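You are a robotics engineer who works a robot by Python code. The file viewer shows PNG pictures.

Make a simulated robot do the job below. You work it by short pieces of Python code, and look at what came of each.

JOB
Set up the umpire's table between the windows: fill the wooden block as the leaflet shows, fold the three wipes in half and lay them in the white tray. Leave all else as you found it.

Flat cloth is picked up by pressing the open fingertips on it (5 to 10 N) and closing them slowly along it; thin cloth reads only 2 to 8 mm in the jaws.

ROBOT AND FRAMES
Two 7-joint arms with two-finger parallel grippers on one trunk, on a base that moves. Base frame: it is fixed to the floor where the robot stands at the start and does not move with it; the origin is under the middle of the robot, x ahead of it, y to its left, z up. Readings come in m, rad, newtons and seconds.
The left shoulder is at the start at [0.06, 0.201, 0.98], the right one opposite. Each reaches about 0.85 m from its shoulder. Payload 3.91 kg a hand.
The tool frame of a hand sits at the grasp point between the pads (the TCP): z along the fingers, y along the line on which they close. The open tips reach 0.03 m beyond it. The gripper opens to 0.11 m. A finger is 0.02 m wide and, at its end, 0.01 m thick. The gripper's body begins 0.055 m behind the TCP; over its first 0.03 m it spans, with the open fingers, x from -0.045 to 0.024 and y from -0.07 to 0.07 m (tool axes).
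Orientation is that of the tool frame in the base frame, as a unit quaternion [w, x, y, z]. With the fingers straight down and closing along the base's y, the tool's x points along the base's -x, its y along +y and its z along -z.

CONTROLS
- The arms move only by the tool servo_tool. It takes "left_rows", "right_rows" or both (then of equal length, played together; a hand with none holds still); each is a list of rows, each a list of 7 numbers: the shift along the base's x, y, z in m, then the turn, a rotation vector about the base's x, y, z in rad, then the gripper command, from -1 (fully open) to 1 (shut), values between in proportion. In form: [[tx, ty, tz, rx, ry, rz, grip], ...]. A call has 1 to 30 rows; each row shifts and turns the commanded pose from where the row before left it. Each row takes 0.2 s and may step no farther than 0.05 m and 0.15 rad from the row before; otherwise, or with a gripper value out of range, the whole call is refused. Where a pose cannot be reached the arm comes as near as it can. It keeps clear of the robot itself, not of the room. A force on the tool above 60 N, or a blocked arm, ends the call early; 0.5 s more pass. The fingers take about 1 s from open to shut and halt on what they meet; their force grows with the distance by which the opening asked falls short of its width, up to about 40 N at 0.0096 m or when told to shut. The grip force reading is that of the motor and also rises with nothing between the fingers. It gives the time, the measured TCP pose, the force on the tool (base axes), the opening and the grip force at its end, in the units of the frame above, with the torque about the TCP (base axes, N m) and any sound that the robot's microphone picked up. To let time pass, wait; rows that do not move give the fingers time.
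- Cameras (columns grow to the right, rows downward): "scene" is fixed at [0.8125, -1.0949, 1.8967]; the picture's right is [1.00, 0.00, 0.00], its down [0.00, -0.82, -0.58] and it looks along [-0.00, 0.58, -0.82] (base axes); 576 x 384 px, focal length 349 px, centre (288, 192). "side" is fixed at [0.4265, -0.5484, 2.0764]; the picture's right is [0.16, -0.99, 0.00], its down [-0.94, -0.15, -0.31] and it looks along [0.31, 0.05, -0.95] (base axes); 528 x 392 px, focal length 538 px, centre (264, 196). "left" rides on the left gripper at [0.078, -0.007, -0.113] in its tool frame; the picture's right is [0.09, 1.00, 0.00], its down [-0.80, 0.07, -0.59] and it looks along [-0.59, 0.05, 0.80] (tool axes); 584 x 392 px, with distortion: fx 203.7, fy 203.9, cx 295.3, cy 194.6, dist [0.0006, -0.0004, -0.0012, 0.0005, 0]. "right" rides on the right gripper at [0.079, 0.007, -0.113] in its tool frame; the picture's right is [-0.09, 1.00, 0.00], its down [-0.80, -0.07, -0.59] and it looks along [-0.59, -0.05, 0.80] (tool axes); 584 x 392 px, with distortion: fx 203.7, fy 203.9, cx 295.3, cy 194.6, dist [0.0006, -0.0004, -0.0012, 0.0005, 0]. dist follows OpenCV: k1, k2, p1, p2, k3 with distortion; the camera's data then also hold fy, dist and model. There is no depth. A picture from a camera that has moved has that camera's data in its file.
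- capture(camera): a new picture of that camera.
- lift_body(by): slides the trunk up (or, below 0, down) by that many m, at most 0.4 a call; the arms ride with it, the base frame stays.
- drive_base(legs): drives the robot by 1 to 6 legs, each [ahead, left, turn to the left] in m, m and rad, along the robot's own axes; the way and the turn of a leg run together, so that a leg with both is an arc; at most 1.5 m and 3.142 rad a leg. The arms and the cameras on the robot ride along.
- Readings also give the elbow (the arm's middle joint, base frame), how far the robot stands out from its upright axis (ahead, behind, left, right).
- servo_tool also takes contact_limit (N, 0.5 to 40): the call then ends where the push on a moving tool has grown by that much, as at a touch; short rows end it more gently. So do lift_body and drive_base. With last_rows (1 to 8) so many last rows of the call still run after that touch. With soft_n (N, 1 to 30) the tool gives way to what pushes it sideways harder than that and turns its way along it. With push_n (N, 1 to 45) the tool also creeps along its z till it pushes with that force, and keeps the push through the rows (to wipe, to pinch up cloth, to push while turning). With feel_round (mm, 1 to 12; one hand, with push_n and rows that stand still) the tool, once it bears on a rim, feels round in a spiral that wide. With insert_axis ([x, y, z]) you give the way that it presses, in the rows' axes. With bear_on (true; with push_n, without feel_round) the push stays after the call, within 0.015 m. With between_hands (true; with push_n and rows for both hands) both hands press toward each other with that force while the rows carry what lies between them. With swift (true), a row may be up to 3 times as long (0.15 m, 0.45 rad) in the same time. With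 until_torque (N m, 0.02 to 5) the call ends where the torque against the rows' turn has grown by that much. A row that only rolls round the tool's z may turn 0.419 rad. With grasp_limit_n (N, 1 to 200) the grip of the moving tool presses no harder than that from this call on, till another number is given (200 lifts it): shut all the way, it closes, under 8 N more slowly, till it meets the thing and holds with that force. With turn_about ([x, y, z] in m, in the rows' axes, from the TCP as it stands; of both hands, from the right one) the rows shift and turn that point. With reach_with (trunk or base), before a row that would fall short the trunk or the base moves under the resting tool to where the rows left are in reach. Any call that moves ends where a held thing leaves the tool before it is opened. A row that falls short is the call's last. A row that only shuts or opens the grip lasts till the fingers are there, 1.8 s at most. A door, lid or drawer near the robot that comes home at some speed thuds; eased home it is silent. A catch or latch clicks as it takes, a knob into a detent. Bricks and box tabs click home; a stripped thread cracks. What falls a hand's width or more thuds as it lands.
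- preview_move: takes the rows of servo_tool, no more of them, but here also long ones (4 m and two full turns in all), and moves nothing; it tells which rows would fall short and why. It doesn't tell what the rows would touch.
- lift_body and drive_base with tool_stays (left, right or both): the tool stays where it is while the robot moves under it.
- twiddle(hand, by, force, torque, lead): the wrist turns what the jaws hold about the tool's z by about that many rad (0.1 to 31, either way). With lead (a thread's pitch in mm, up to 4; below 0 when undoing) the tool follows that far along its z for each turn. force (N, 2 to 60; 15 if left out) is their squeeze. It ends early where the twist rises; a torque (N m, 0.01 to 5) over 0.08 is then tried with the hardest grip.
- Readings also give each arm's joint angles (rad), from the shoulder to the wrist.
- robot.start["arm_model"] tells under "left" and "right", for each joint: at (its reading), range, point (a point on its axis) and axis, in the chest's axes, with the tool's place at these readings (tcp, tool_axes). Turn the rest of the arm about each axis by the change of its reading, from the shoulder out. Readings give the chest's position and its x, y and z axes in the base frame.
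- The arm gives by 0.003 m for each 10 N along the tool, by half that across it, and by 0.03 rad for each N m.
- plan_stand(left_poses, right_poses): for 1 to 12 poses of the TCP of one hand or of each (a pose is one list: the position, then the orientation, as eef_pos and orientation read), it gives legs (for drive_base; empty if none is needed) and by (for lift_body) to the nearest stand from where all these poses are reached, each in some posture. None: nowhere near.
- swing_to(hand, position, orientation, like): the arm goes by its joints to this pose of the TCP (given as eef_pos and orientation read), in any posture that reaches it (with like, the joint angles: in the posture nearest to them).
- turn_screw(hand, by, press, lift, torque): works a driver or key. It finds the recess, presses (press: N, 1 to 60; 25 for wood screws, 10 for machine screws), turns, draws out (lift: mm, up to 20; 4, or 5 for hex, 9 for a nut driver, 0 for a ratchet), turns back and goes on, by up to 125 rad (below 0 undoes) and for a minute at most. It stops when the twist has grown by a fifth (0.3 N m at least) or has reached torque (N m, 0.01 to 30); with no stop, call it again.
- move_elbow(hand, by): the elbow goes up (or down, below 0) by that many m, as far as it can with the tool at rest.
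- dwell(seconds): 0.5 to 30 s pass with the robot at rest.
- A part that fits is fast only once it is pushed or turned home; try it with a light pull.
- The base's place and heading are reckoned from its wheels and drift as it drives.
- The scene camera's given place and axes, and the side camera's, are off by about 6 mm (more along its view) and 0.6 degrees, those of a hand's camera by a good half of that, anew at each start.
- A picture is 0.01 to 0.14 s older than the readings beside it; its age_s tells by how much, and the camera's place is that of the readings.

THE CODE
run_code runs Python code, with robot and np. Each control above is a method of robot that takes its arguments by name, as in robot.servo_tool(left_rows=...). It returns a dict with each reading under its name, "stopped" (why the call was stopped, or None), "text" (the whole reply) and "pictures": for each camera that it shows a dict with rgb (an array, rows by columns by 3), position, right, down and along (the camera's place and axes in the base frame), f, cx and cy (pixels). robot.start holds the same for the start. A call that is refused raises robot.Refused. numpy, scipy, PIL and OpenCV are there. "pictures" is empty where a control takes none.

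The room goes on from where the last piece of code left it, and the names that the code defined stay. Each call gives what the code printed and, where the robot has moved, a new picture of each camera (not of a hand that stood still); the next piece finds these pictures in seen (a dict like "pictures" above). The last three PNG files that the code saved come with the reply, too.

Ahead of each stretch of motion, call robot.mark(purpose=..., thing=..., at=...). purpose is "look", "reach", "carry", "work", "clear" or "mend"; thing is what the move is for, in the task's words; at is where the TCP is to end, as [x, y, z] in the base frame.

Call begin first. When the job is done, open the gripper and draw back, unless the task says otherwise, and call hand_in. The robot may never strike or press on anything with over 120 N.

Request:
begin()

```text
The code runs in /workdir/runs/start0.
t: 0.0
left_eef_pos: [0.5136, 0.0224, 0.9662]
left_orientation: [-0.001, 0.0, 1.0, 0.002]
left_force: [0.0, 0.0, 0.0]
left_torque: [0.0, 0.0, 0.0]
left_opening: 0.11
left_grip_force: 0.1
left_joint angles: [-0.522, 0.733, -0.075, 1.274, -0.274, 1.306, 0.557]
left_elbow: [0.256, 0.182, 1.254]
right_eef_pos: [0.3525, -0.3998, 0.9829]
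right_orientation: [-0.001, 0.0, 1.0, 0.0]
right_force: [0.0, 0.0, 0.0]
right_torque: [0.0, 0.0, 0.0]
right_opening: 0.11
right_grip_force: 0.0
right_joint angles: [0.332, 0.026, -0.042, 1.782, -0.346, 1.22, -0.272]
right_elbow: [0.069, -0.32, 1.296]
trunk travel left (down, up): [-0.424, 0.166]
robot x, y, heading: [0.0055, -0.0005, -0.002]
stands out: [0.56, 0.29, 0.3, 0.47]
chest position: [0.0016, -0.0009, 0.9798]
chest axes: [[1.0, 0.0, -0.0017], [0.0, 1.0, 0.0009], [0.0017, -0.0009, 1.0]]
at 0 s; pictures: scene, right, left, side
```

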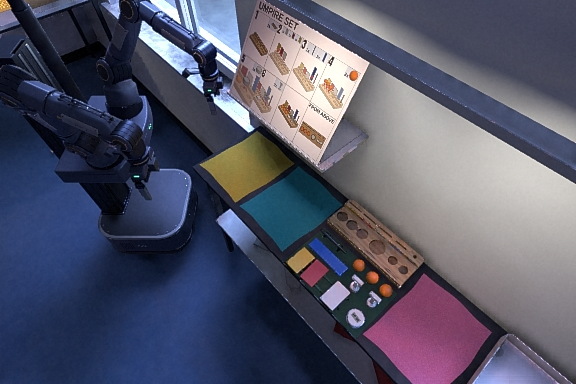

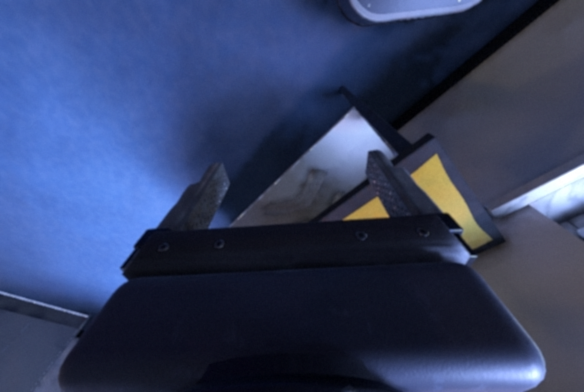

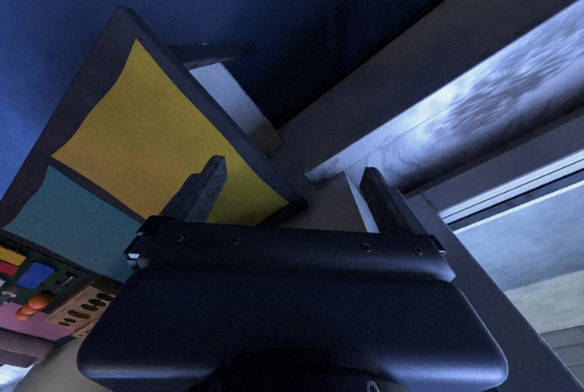

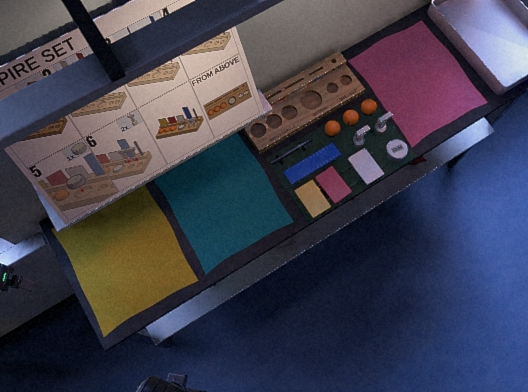

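```python
from PIL import Image
import cv2, json
print(robot.start.keys())
P=robot.start['pictures']
for k,v in P.items():
    print(k,{a:(b if a!='rgb' else b.shape) for a,b in v.items()})
def up(img,box,s,name):
    x0,y0,x1,y1=box
    im=Image.fromarray(img[y0:y1,x0:x1]).resize(((x1-x0)*s,(y1-y0)*s),Image.BICUBIC)
    im.save(name)
up(P['scene']['rgb'],(220,0,385,175),6,'a.png')
up(P['scene']['rgb'],(270,190,440,340),6,'b.png')
up(P['side']['rgb'],(0,0,280,240),4,'c.png')
print(robot.start['arm_model'])
print(robot.start['text'])
```

```text
dict_keys(['stopped', 'text', 't', 'left_eef_pos', 'left_orientation', 'left_force', 'left_torque', 'left_opening', 'left_grip_force', 'left_joint angles', 'left_elbow', 'right_eef_pos', 'right_orientation', 'right_force', 'right_torque', 'right_opening', 'right_grip_force', 'right_joint angles', 'right_elbow', 'trunk travel left (down, up)', 'robot x, y, heading', 'stands out', 'chest position', 'chest axes', 'pictures', 'arm_model'])
scene {'position': array([ 0.8125, -1.0949,  1.8967]), 'right': array([1.   , 0.004, 0.   ]), 'down': array([ 0.0033, -0.8178, -0.5756]), 'along': array([-0.0023,  0.5756, -0.8178]), 'f': 348.9, 'cx': 288.0, 'cy': 192.0, 'age_s': 0.053, 'rgb': (384, 576, 3)}
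right {'position': array([ 0.2739, -0.3935,  1.096 ]), 'right': array([8.730e-02, 9.962e-01, 2.000e-04]), 'down': array([ 0.802 , -0.0704,  0.5932]), 'along': array([ 0.5909, -0.0516, -0.8051]), 'f': 203.7, 'cx': 295.3, 'cy': 194.6, 'fy': 203.9, 'dist': array([ 0.0006, -0.0004, -0.0012,  0.0005,  0.    ]), 'model': 'radial', 'age_s': 0.033, 'rgb': (392, 584, 3)}
left {'position': array([0.4357, 0.0144, 1.0788]), 'right': array([-0.0893,  0.996 ,  0.0028]), 'down': array([0.8022, 0.0703, 0.593 ]), 'along': array([ 0.5905,  0.0552, -0.8052]), 'f': 203.7, 'cx': 295.3, 'cy': 194.6, 'fy': 203.9, 'dist': array([ 0.0006, -0.0004, -0.0012,  0.0005,  0.    ]), 'model': 'radial', 'age_s': 0.046, 'rgb': (392, 584, 3)}
side {'position': array([ 0.4265, -0.5484,  2.0764]), 'right': array([ 0.1571, -0.9876,  0.    ]), 'down': array([-0.9374, -0.1492, -0.3146]), 'along': array([ 0.3107,  0.0494, -0.9492]), 'f': 538.5, 'cx': 264.0, 'cy': 196.0, 'age_s': 0.05, 'rgb': (392, 528, 3)}
{'left': {'at': [-0.52116, 0.73356, -0.07487, 1.27461, -0.27349, 1.30533, 0.55711], 'range': [[-2.25147, 2.25147], [-1.46608, 2.05949], [-2.56563, 2.56563], [0.03491, 2.6529], [-2.86234, 2.86234], [-2.00713, 2.00713], [-3.00197, 3.00197]], 'point': [[0.0586, 0.1469, -0.151], [0.0584, 0.2023, 0.0001], [0.1171, 0.1964, 0.0826], [0.2542, 0.1828, 0.275], [0.336, 0.1319, 0.2489], [0.51, 0.0239, 0.1934], [0.5101, 0.0239, 0.1234]], 'axis': [[-0.0016, 0.3437, 0.9391], [0.4983, 0.8144, -0.2973], [-0.5793, 0.0577, -0.8131], [0.4487, 0.8554, -0.259], [-0.82, 0.5093, 0.2615], [0.528, 0.8492, 0.0019], [-0.0017, -0.0011, 1.0]], 'slides': [False, False, False, False, False, False, False], 'tcp': [0.5104, 0.0241, -0.0116], 'tool_axes': [[-1.0, -0.0008, -0.0017], [-0.0008, 1.0, 0.0011], [0.0017, 0.0011, -1.0]]}, 'right': {'at':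 [0.33231, 0.02705, -0.04189, 1.7825, -0.34575, 1.21929, -0.27262], 'range': [[-2.25147, 2.25147], [-1.46608, 2.05949], [-2.56563, 2.56563], [0.03491, 2.6529], [-2.86234, 2.86234], [-2.00713, 2.00713], [-3.00197, 3.00197]], 'point': [[0.0586, -0.1455, -0.1507], [0.0584, -0.2006, 0.0005], [0.0608, -0.2361, 0.0954], [0.0665, -0.3189, 0.317], [0.1568, -0.3442, 0.2828], [0.3488, -0.3979, 0.2102], [0.3489, -0.398, 0.1402]], 'axis': [[0.0016, 0.3421, -0.9397], [0.3256, 0.8883, 0.3239], [0.0239, -0.3502, 0.9364], [0.3649, 0.8751, 0.318], [0.9049, -0.2531, -0.3422], [0.2691, 0.9631, -0.0005], [0.0021, -0.0011, -1.0]], 'slides': [False, False, False, False, False, False, False], 'tcp': [0.3492, -0.3981, 0.0052], 'tool_axes': [[-1.0, -0.0001, -0.0021], [-0.0001, 1.0, -0.0011], [0.0021, -0.0011, -1.0]]}}
t: 0.0
left_eef_pos: [0.5136, 0.0224, 0.9662]
left_orientation: [-0.001, 0.0, 1.0, 0.002]
left_force: [0.0, 0.0, 0.0]
left_torque: [0.0, 0.0, 0.0]
left_opening: 0.11
left_grip_force: 0.1
left_joint angles: [-0.522, 0.733, -0.075, 1.274, -0.274, 1.306, 0.557]
left_elbow: [0.256, 0.182, 1.254]
right_eef_pos: [0.3525, -0.3998, 0.9829]
right_orientation: [-0.001, 0.0, 1.0, 0.0]
right_force: [0.0, 0.0, 0.0]
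right_torque: [0.0, 0.0, 0.0]
right_opening: 0.11
right_grip_force: 0.0
right_joint angles: [0.332, 0.026, -0.042, 1.782, -0.346, 1.22, -0.272]
right_elbow: [0.069, -0.32, 1.296]
trunk travel left (down, up): [-0.424, 0.166]
robot x, y, heading: [0.0055, -0.0005, -0.002]
stands out: [0.56, 0.29, 0.3, 0.47]
chest position: [0.0016, -0.0009, 0.9798]
chest axes: [[1.0, 0.0, -0.0017], [0.0, 1.0, 0.0009], [0.0017, -0.0009, 1.0]]
at 0 s; pictures: a.png, b.png, c.png
```

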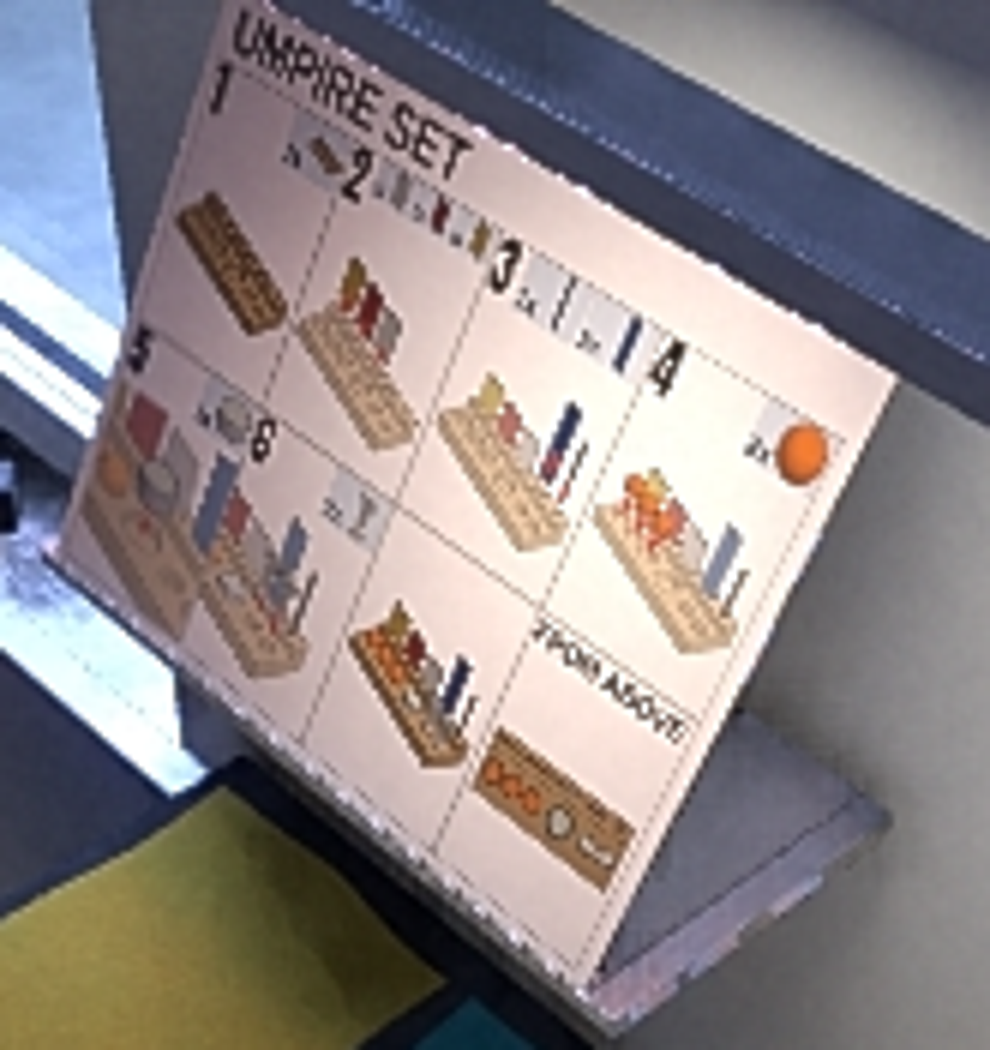

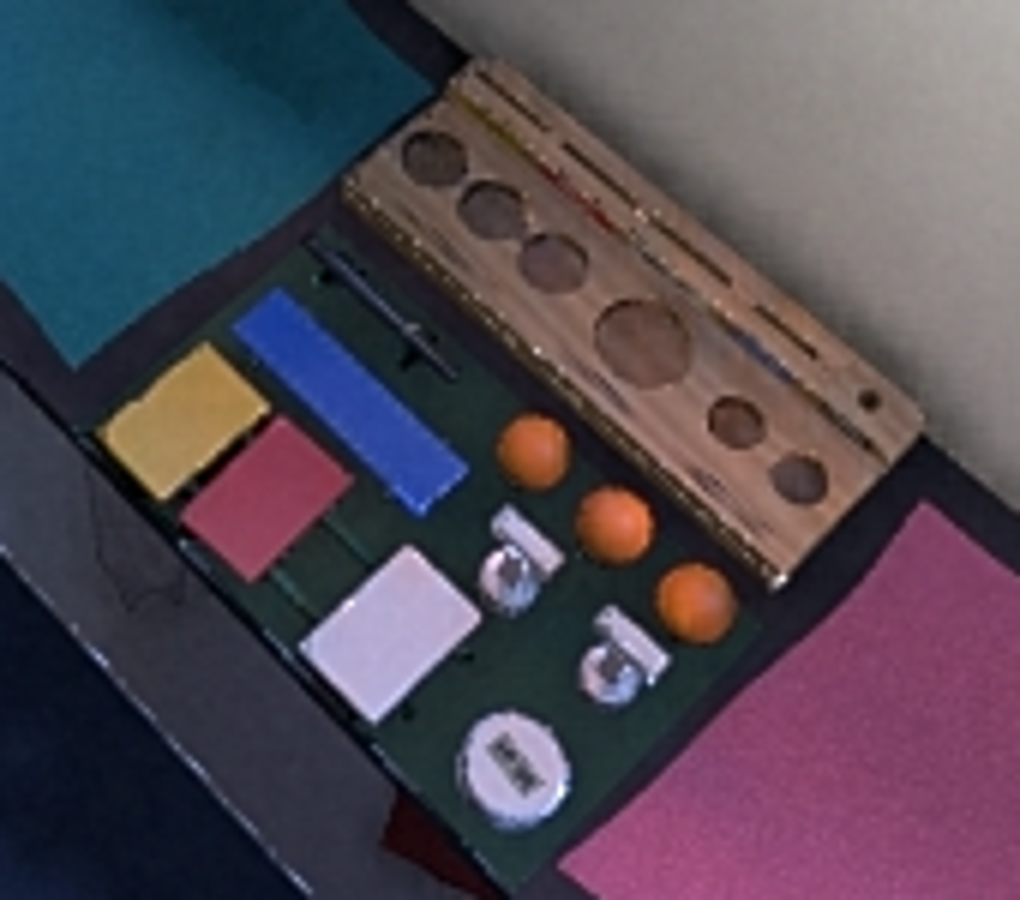

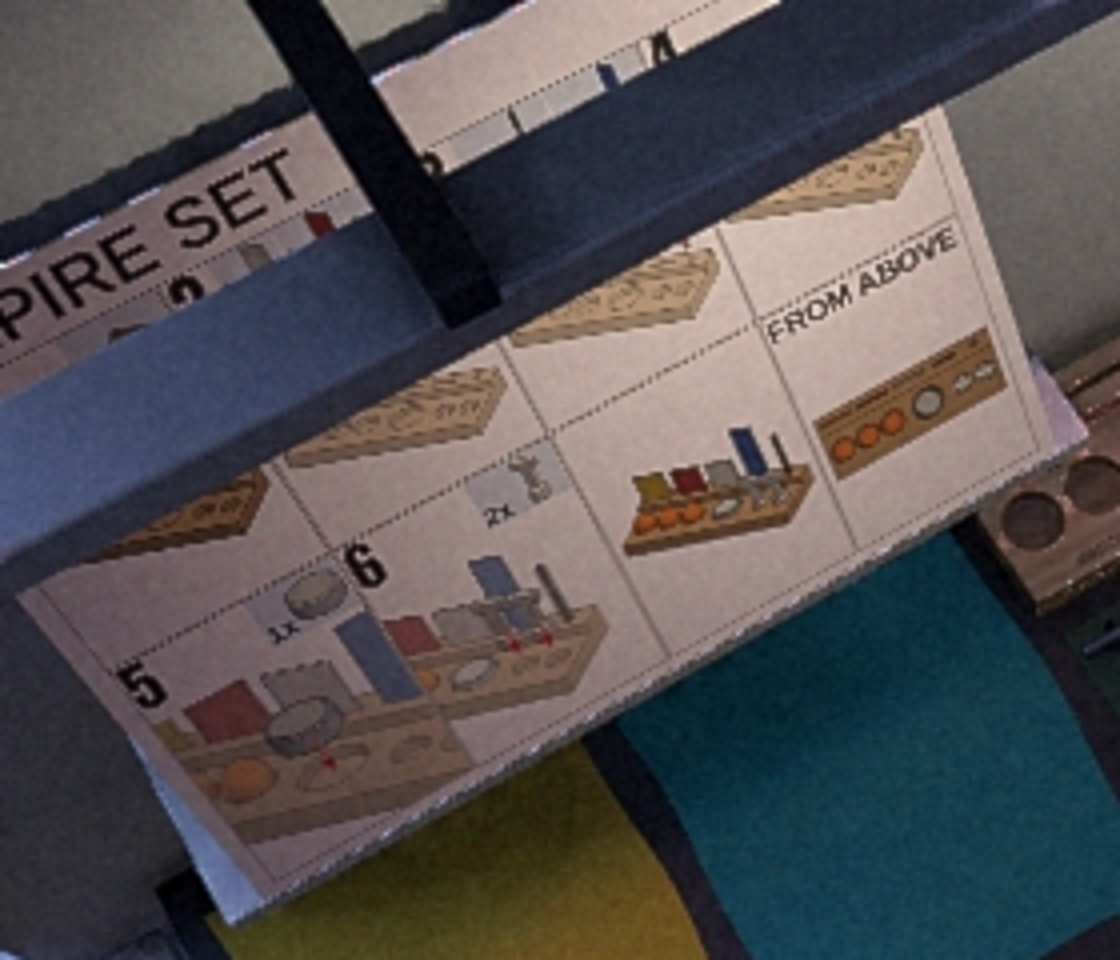

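```python
def cap(cam,n=1):
    ims=[]
    for i in range(n):
        r=robot.capture(camera=cam)
        p=r['pictures'][cam]
        ims.append(p['rgb'].astype(np.float32))
    p=dict(p); p['rgb']=np.clip(np.mean(ims,0),0,255).astype(np.uint8); p['f32']=np.mean(ims,0)
    return p
import time
t0=time.time()
S0=cap('scene',8); D0=cap('side',8); L0=cap('left',4); R0=cap('right',4)
print(time.time()-t0)
def gam(img,g=0.7):
    return (255*(np.clip(img,0,255)/255.)**g).astype(np.uint8)
def up(img,box,s,name,g=1.0,grid=0):
    if isinstance(img,dict): img=img.get('f32',img['rgb'])
    x0,y0,x1,y1=box
    a=cv2.resize(np.asarray(img,np.float32)[y0:y1,x0:x1],None,fx=s,fy=s,interpolation=cv2.INTER_CUBIC)
    a=gam(a,g).copy()
    if grid:
        for x in range((x0//grid+1)*grid,x1,grid):
            X=int((x-x0+0.5)*s); cv2.line(a,(X,0),(X,8),(255,255,0),1); cv2.putText(a,str(x),(X-12,20),0,0.4,(255,255,0),1)
        for y in range((y0//grid+1)*grid,y1,grid):
            Y=int((y-y0+0.5)*s); cv2.line(a,(0,Y),(8,Y),(255,255,0),1); cv2.putText(a,str(y),(10,Y+4),0,0.4,(255,255,0),1)
    Image.fromarray(a).save(name)
up(D0,(230,35,430,235),6,'a.png',0.7,10)
up(S0,(275,190,435,340),7,'b.png',0.7,10)
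up(S0,(0,0,576,384),2,'c.png',0.6,50)
```

```text
9.269972562789917
at 0 s; pictures: a.png, b.png, c.png
```

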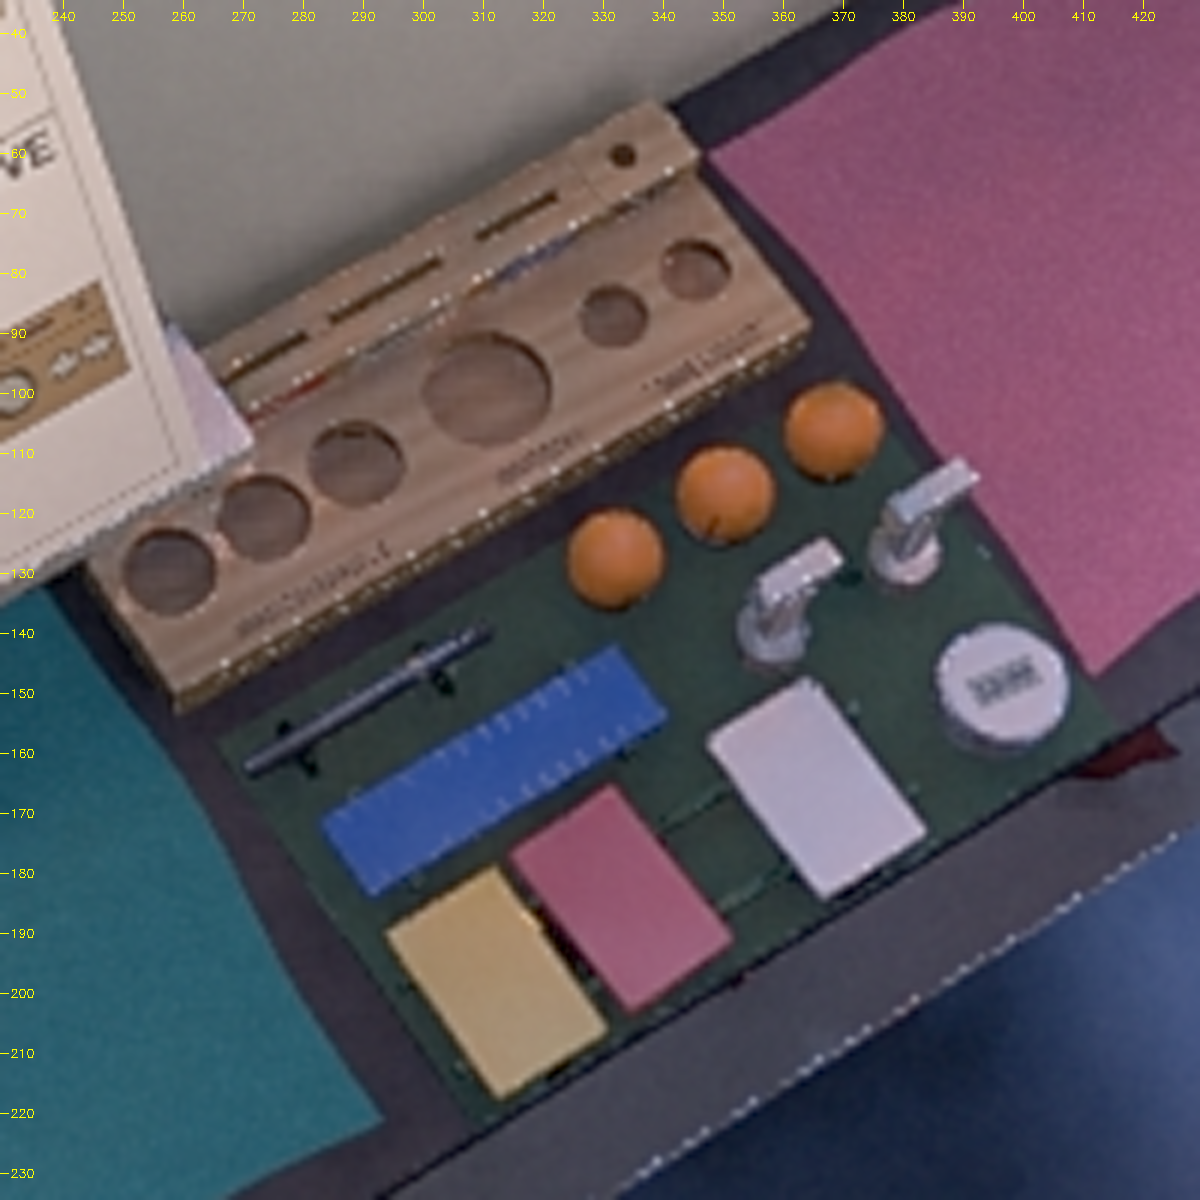

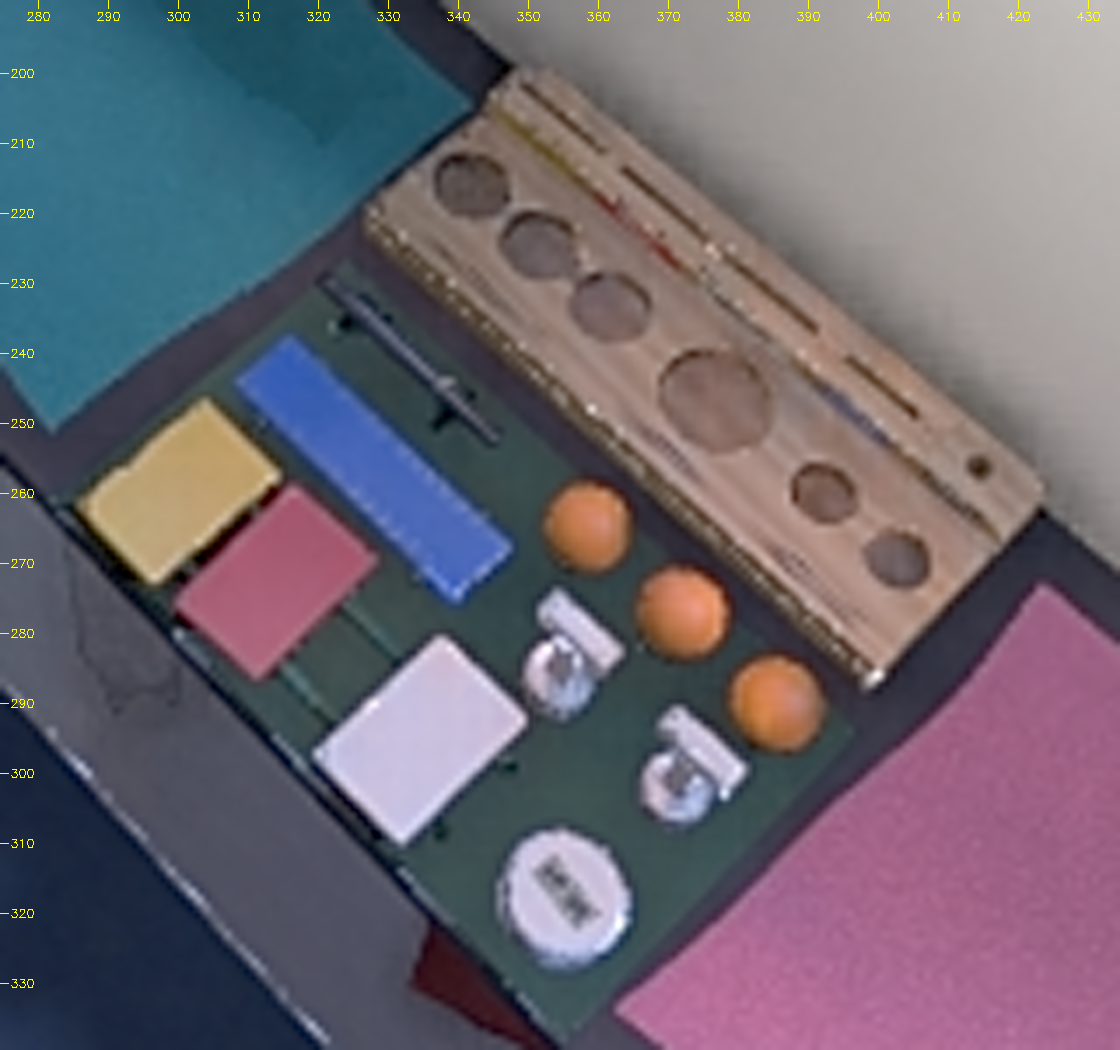

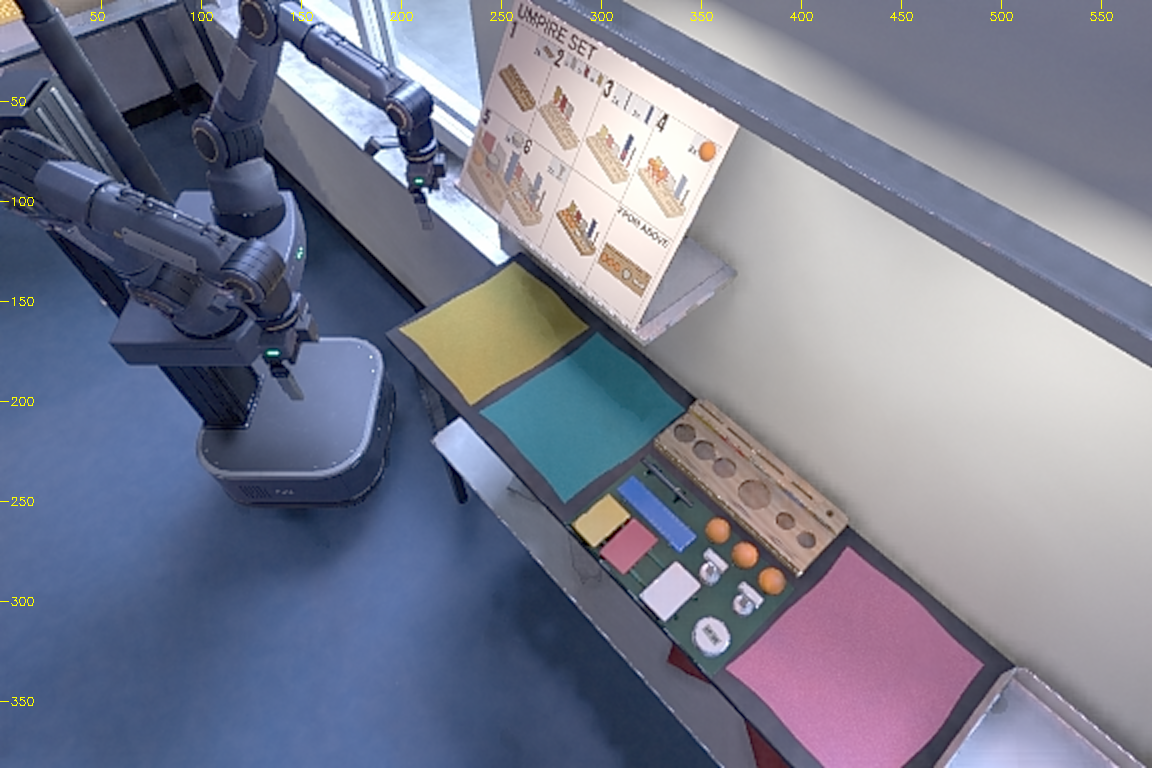

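```python
from scipy.spatial.transform import Rotation as Rot
np.set_printoptions(precision=4,suppress=True,linewidth=160)
def ray(p,u,v):
    if 'dist' in p:
        K=np.array([[p['f'],0,p['cx']],[0,p['fy'],p['cy']],[0,0,1]])
        x,y=cv2.undistortPoints(np.array([[[u,v]]],np.float64),K,np.asarray(p['dist'],float))[0,0]
    else:
        x=(u-p['cx'])/p['f']; y=(v-p['cy'])/p['f']
    d=p['right']*x+p['down']*y+p['along']
    return np.asarray(p['position'],float),d/np.linalg.norm(d)
def proj(p,X):
    X=np.atleast_2d(X)-p['position']
    c=np.stack([X@p['right'],X@p['down'],X@p['along']],1)
    if 'dist' in p:
        K=np.array([[p['f'],0,p['cx']],[0,p['fy'],p['cy']],[0,0,1]])
        return cv2.projectPoints(c,np.zeros(3),np.zeros(3),K,np.asarray(p['dist'],float))[0][:,0]
    return np.stack([p['cx']+p['f']*c[:,0]/c[:,2],p['cy']+p['f']*c[:,1]/c[:,2]],1)
def tri(obs):
    A=np.zeros((3,3));b=np.zeros(3);rs=[]
    for p,u,v in obs:
        o,d=ray(p,u,v);M=np.eye(3)-np.outer(d,d);A+=M;b+=M@o;rs.append((o,M))
    X=np.linalg.solve(A,b)
    return X,[np.linalg.norm(M@(X-o)) for o,M in rs]
def onz(p,u,v,z):
    o,d=ray(p,u,v); return o+d*(z-o[2])/d[2]
dz=lambda X,Y:(230+X/6,35+Y/6)
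sz=lambda X,Y:(275+X/7,190+Y/7)
pts={'h1':((170,571),(472,185)),'h2':((264,517),(538,245)),'h3':((357,463),(610,307)),'hw':((487,388),(715,400)),'h5':((614,316),(823,494)),'h6':((696,270),(897,559)),
'pen_hole':((623,156),(979,467)),'b1':((615,559),(587,526)),'b2':((726,495),(682,612)),'b3':((833,430),(777,703)),
'watch':((1003,683),(565,893)),
'y1':((385,933),(205,397)),'y2':((495,864),(283,476)),'y3':((608,1030),(155,586)),'y4':((499,1101),(76,507)),
'r1':((509,853),(293,483)),'r2':((611,783),(379,559)),'r3':((734,939),(258,681)),'r4':((633,1013),(173,602)),
'w1':((705,742),(441,633)),'w2':((807,675),(529,719)),'w3':((927,830),(403,846)),'w4':((825,900),(312,756)),
'bl1':((319,823),(289,335)),'bl2':((616,643),(513,548)),'bl3':((669,715),(458,604)),'bl4':((373,898),(235,381)),
'pen1':((247,770),(325,279)),'pen2':((490,629),(497,439)),
'teal_fr':((385,1118),(52,433)),'pink_bl':((708,155),(1042,581)),'pink_fl':((1095,677),(614,1011)),
'sl3r':((441,261),(817,330)),'sl4l':((476,238),(846,357)),'sl4r':((557,196),(919,417)),
'blk_fr':((811,322),(872,680)),'blk_fl':((176,695),(366,212)),'T1':((799,569),(580,631)),'T2':((932,489),(702,750))}
W={}
for k,(a,b) in pts.items():
    X,e=tri([(D0,*dz(*a)),(S0,*sz(*b))]);W[k]=X;print(k,X,np.array(e))
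```

```text
h1 [ 1.008  -0.4421  0.8205] [0.0028 0.0028]
h2 [ 1.0383 -0.4781  0.8221] [0.0031 0.0031]
h3 [ 1.0701 -0.5136  0.8224] [0.0028 0.0028]
hw [ 1.115  -0.5642  0.8222] [0.0027 0.0027]
h5 [ 1.158  -0.6142  0.8243] [0.0023 0.0023]
h6 [ 1.1864 -0.6469  0.8247] [0.0019 0.0019]
pen_hole [ 1.2279 -0.6078  0.8408] [0.0021 0.0021]
b1 [ 1.0455 -0.6286  0.8184] [0.0017 0.0017]
b2 [ 1.0833 -0.6717  0.8197] [0.0008 0.0008]
b3 [ 1.1206 -0.7143  0.8207] [0.0013 0.0013]
watch [ 1.0164 -0.7972  0.8159] [0.0005 0.0005]
y1 [ 0.8679 -0.5551  0.8034] [0.0016 0.0016]
y2 [ 0.905  -0.5966  0.8033] [0.0021 0.0021]
y3 [ 0.8419 -0.6519  0.8001] [0.0012 0.0012]
y4 [ 0.8046 -0.6116  0.7991] [0.0015 0.0015]
r1 [ 0.9095 -0.6017  0.8066] [0.0021 0.0021]
r2 [ 0.9482 -0.64    0.8057] [0.0018 0.0018]
r3 [ 0.8886 -0.6988  0.803 ] [0.0012 0.0012]
r4 [ 0.8501 -0.661   0.8028] [0.0011 0.0011]
w1 [ 0.9738 -0.6768  0.8057] [0.0009 0.0009]
w2 [ 1.0111 -0.7167  0.8052] [0.0013 0.0013]
w3 [ 0.9497 -0.7736  0.8035] [0.0009 0.0009]
w4 [ 0.9114 -0.7341  0.8047] [0.0009 0.0009]
bl1 [ 0.911  -0.521   0.8047] [0.0021 0.0021]
bl2 [ 1.012  -0.6345  0.8065] [0.0019 0.0019]
bl3 [ 0.9841 -0.661   0.8028] [0.0018 0.0018]
bl4 [ 0.8823 -0.5477  0.8054] [0.0009 0.0009]
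pen1 [ 0.9311 -0.4873  0.8016] [0.0021 0.0021]
pen2 [ 1.0087 -0.5802  0.81  ] [0.0016 0.0016]
teal_fr [ 0.7928 -0.5668  0.7874] [0.0021 0.0021]
pink_bl [ 1.2611 -0.6476  0.8004] [0.0017 0.0017]
pink_fl [ 1.0362 -0.8405  0.7934] [0.0003 0.0003]
sl3r [ 1.1642 -0.5358  0.8399] [0.0019 0.0019]
sl4l [ 1.1766 -0.5498  0.8401] [0.003 0.003]
sl4r [ 1.205  -0.5815  0.8388] [0.0017 0.0017]
blk_fr [ 1.1687 -0.7011  0.8197] [0.0048 0.0048]
blk_fl [ 0.9541 -0.4537  0.8134] [0.0035 0.0035]
T1 [ 1.0258 -0.7003  0.8722] [0.0022 0.0022]
T2 [ 1.0724 -0.7514  0.8689] [0.0021 0.0021]
at 0 s; pictures: none, as the robot has not moved
```

```python
d=W['h6']-W['h1']; ang=np.arctan2(d[1],d[0]); print(np.degrees(ang))
d=W['sl4r']-W['sl3r']; print(np.degrees(np.arctan2(d[1],d[0])))
HD=np.radians(41.3)
# table frame: F forward (to wall), Lf left
Fw=np.array([np.cos(HD),np.sin(HD),0]); Lf=np.array([-np.sin(HD),np.cos(HD),0])
RT=np.stack([Fw,Lf,[0,0,1]],1)
def toT(X): return np.asarray(X)@RT
def toB(X): return np.asarray(X)@RT.T
for k in W: print(k,toT(W[k]))
def ortho(p,f0,f1,l0,l1,z,res,name=None,g=0.7,grid=0.05):
    # picture: up = forward, right = -left
    fs=np.arange(f1,f0,-res); ls=np.arange(l1,l0,-res)
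    Fg,Lg=np.meshgrid(fs,ls,indexing='ij')
    X=toB(np.stack([Fg.ravel(),Lg.ravel(),np.full(Fg.size,z)],1))
    uv=proj(p,X).reshape(*Fg.shape,2).astype(np.float32)
    if 'dist' not in p: uv-=0.5
    a=cv2.remap(np.asarray(p.get('f32',p['rgb']),np.float32),uv[...,0],uv[...,1],cv2.INTER_CUBIC)
    a=gam(a,g).copy()
    if grid:
        for f in np.arange(np.ceil(f0/grid)*grid,f1,grid):
            Y=int(round((f1-f)/res)); cv2.line(a,(0,Y),(10,Y),(255,255,0),1); cv2.putText(a,'%.2f'%f,(12,Y+4),0,0.4,(255,255,0),1)
            for l in np.arange(np.ceil(l0/grid)*grid,l1,grid):
                cv2.circle(a,(int(round((l1-l)/res)),Y),1,(255,255,0),-1)
        for l in np.arange(np.ceil(l0/grid)*grid,l1,grid):
            Xp=int(round((l1-l)/res)); cv2.line(a,(Xp,0),(Xp,10),(255,255,0),1); cv2.putText(a,'%.2f'%l,(Xp-18,22),0,0.4,(255,255,0),1)
    if name: Image.fromarray(a).save(name)
    return a
a=ortho(S0,0.0,0.7,-2.1,-0.2,0.79,0.00125,grid=0.1); b=ortho(D0,0.0,0.7,-2.1,-0.2,0.79,0.00125,grid=0.1)
Image.fromarray(np.vstack([a,b])).save('a.png')
# leaflet
src=np.float32([[220+243/6,-18/6],[220+897/6,374/6],[220+583/6,998/6],[220+55/6,555/6]])-0.5
H=cv2.getPerspectiveTransform(src,np.float32([[0,0],[1400,0],[1400,1000],[0,1000]]))
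Image.fromarray(gam(cv2.warpPerspective(S0['f32'],H,(1400,1000),flags=cv2.INTER_CUBIC),1.1)).save('b.png')
up(D0,(0,0,528,392),2,'c.png',0.6,50)
```

```text
-48.93499969770821
-48.20126191796731
h1 [ 0.4655 -0.9974  0.8205]
h2 [ 0.4645 -1.0444  0.8221]
h3 [ 0.4649 -1.0921  0.8224]
hw [ 0.4653 -1.1597  0.8222]
h5 [ 0.4646 -1.2257  0.8243]
h6 [ 0.4644 -1.269   0.8247]
pen_hole [ 0.5213 -1.267   0.8408]
b1 [ 0.3706 -1.1622  0.8184]
b2 [ 0.3706 -1.2196  0.8197]
b3 [ 0.3704 -1.2762  0.8207]
watch [ 0.2374 -1.2697  0.8159]
y1 [ 0.2856 -0.9898  0.8034]
y2 [ 0.2861 -1.0455  0.8033]
y3 [ 0.2022 -1.0454  0.8001]
y4 [ 0.2008 -0.9905  0.7991]
r1 [ 0.2861 -1.0523  0.8066]
r2 [ 0.2899 -1.1066  0.8057]
r3 [ 0.2064 -1.1114  0.803 ]
r4 [ 0.2024 -1.0576  0.8028]
w1 [ 0.2849 -1.1511  0.8057]
w2 [ 0.2866 -1.2058  0.8052]
w3 [ 0.2029 -1.208   0.8035]
w4 [ 0.2002 -1.153   0.8047]
bl1 [ 0.3405 -0.9927  0.8047]
bl2 [ 0.3415 -1.1446  0.8065]
bl3 [ 0.3031 -1.1461  0.8028]
bl4 [ 0.3014 -0.9937  0.8054]
pen1 [ 0.3778 -0.9806  0.8016]
pen2 [ 0.3749 -1.1016  0.81  ]
teal_fr [ 0.2215 -0.9491  0.7874]
pink_bl [ 0.52   -1.3188  0.8004]
pink_fl [ 0.2237 -1.3153  0.7934]
sl3r [ 0.5209 -1.1709  0.8399]
sl4l [ 0.5211 -1.1896  0.8401]
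sl4r [ 0.5215 -1.2322  0.8388]
blk_fr [ 0.4153 -1.2981  0.8197]
blk_fl [ 0.4173 -0.9705  0.8134]
T1 [ 0.3085 -1.2031  0.8722]
T2 [ 0.3098 -1.2723  0.8689]
at 0 s; pictures: a.png, b.png, c.png
```

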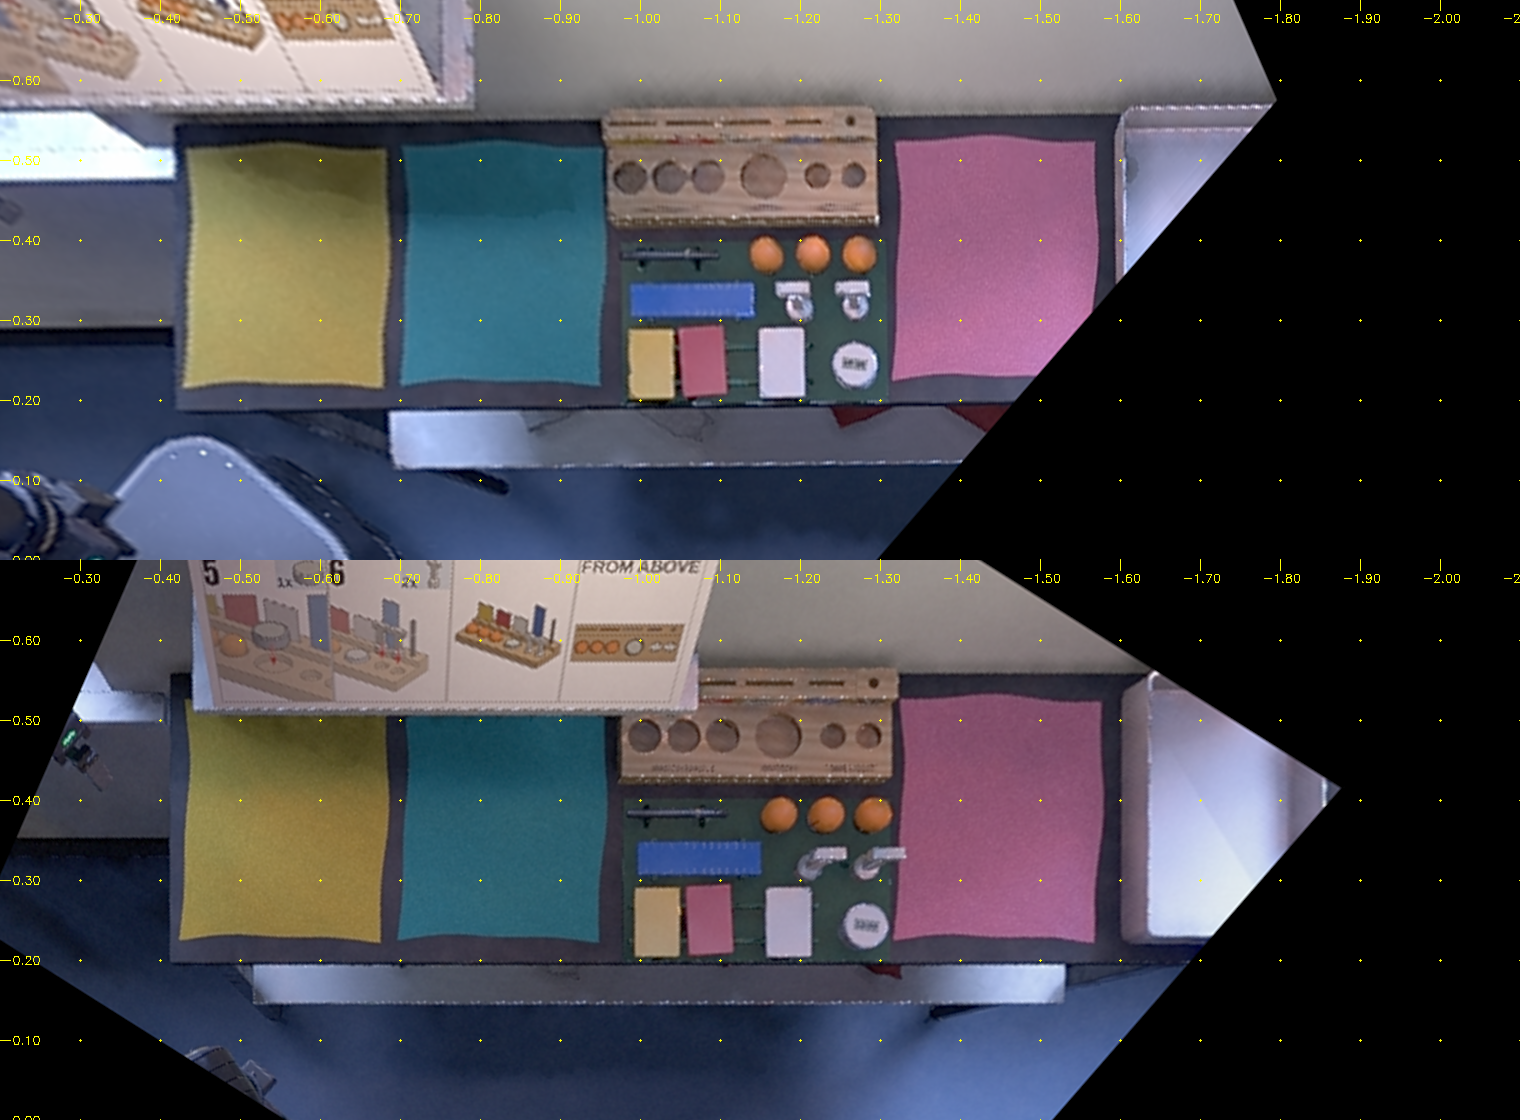

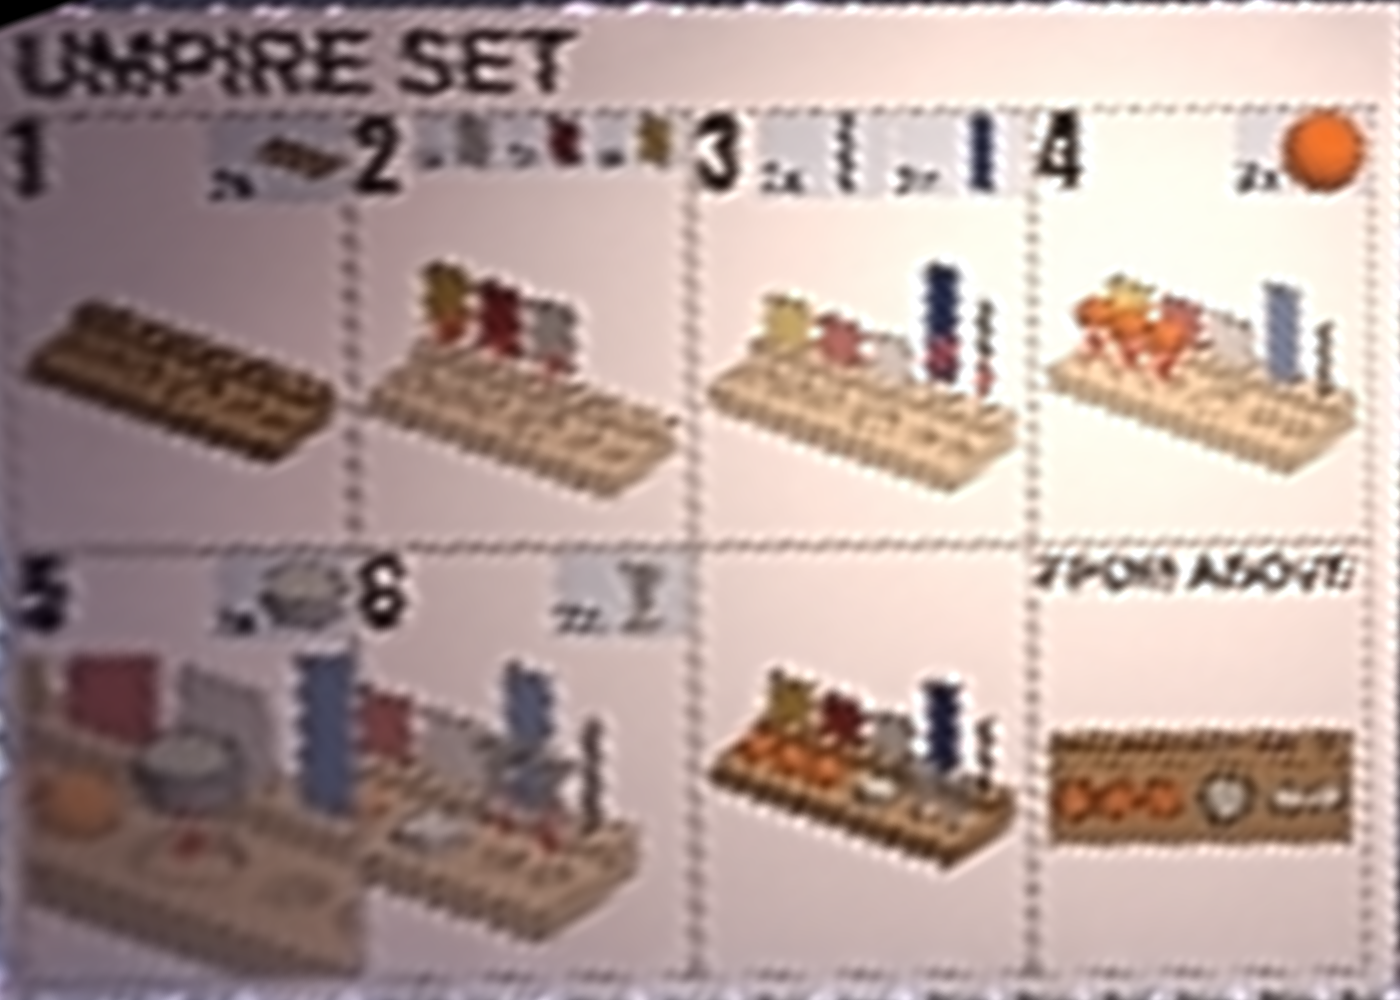

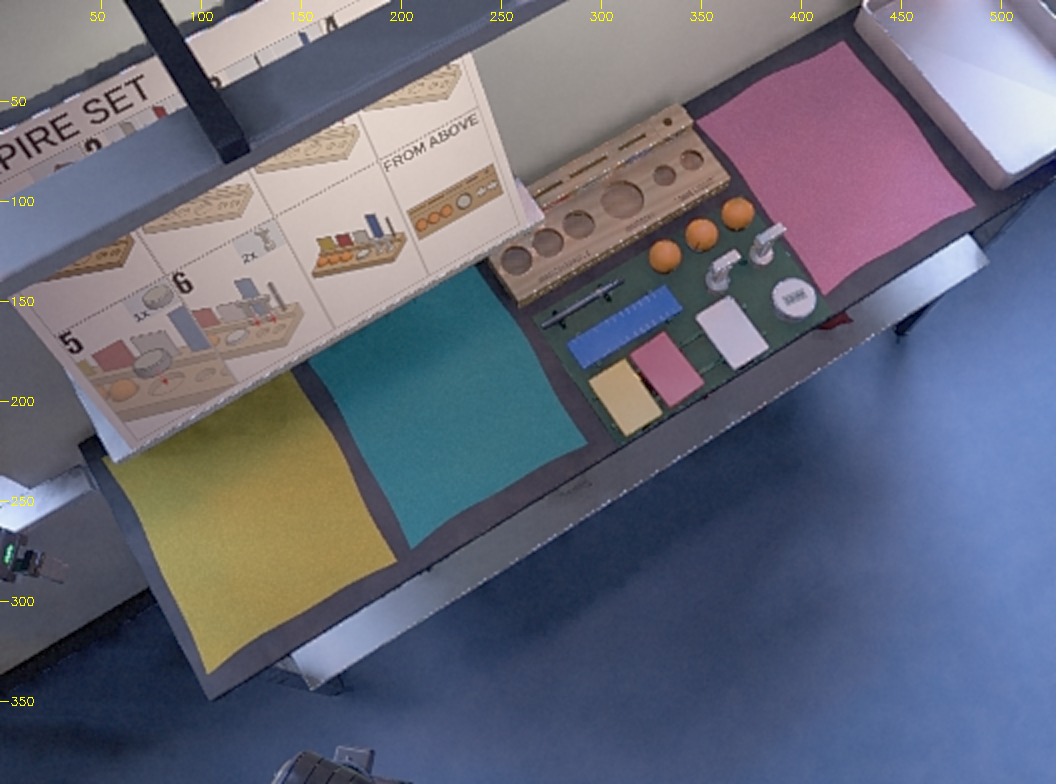

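```python
h=lambda X,Y:(X/2,Y/2)
for k,(a,b) in {'shelf_fr':((543,215),(645,345)),'shelf_fl':((115,462),(455,186)),'leaf_br':((528,222),(635,332)),'low_fl':((314,690),(432,441)),'tab_fl':((212,699),(387,332)),'tab_bl':((79,444),(520,252)),
   'yel_fl':((208,674),(398,329)),'yel_fr':((397,563),(471,405)),'teal_fl':((411,548),(480,411)),'pink_br':((842,42),(984,665)),'tray_bl':((868,3),(1015,668))}.items():
    X,e=tri([(D0,*h(*a)),(S0,*h(*b))]);print(k,toT(X),np.array(e))
for z in (1.0,1.05,1.1): print('shelf back right',toT(onz(S0,737/2,272/2,z)))
print('base corners',[toT(onz(S0,*h(*q),0.28)) for q in [(380,350),(345,470),(205,465)]],[onz(S0,*h(*q),0.28) for q in [(380,350),(345,470),(205,465)]])
up(S0,(170,50,260,140),10,'a.png',0.6,10)
up(S0,(60,110,200,260),7,'b.png',0.6,10)
up(L0,(0,0,584,392),2,'c.png',0.5,50)
```

```text
shelf_fr [ 0.3621 -0.9675  1.1351] [0.0055 0.0055]
shelf_fl [ 0.3634 -0.5077  1.1269] [0.0046 0.0046]
leaf_br [ 0.3593 -0.9481  1.1471] [0.0046 0.0046]
low_fl [ 0.1969 -0.468   0.4126] [0.0024 0.0024]
tab_fl [ 0.1975 -0.4138  0.7834] [0.0022 0.0022]
tab_bl [ 0.5522 -0.4133  0.7869] [0.0071 0.0071]
yel_fl [ 0.2218 -0.4225  0.7843] [0.0052 0.0052]
yel_fr [ 0.2204 -0.6734  0.7836] [0.0013 0.0013]
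teal_fl [ 0.2258 -0.6966  0.7851] [0.0023 0.0023]
pink_br [ 0.5179 -1.5663  0.7997] [0.0002 0.0002]
tray_bl [ 0.515  -1.5864  0.8649] [0.0049 0.0049]
shelf back right [ 0.6768 -0.8875  1.    ]
shelf back right [ 0.6328 -0.9137  1.05  ]
shelf back right [ 0.5888 -0.94    1.1   ]
base corners [array([ 0.282 , -0.0312,  0.28  ]), array([ 0.0012, -0.312 ,  0.28  ]), array([-0.2676, -0.0582,  0.28  ])] [array([0.2325, 0.1627, 0.28  ]), array([ 0.2069, -0.2336,  0.28  ]), array([-0.1627, -0.2203,  0.28  ])]
at 0 s; pictures: a.png, b.png, c.png
```

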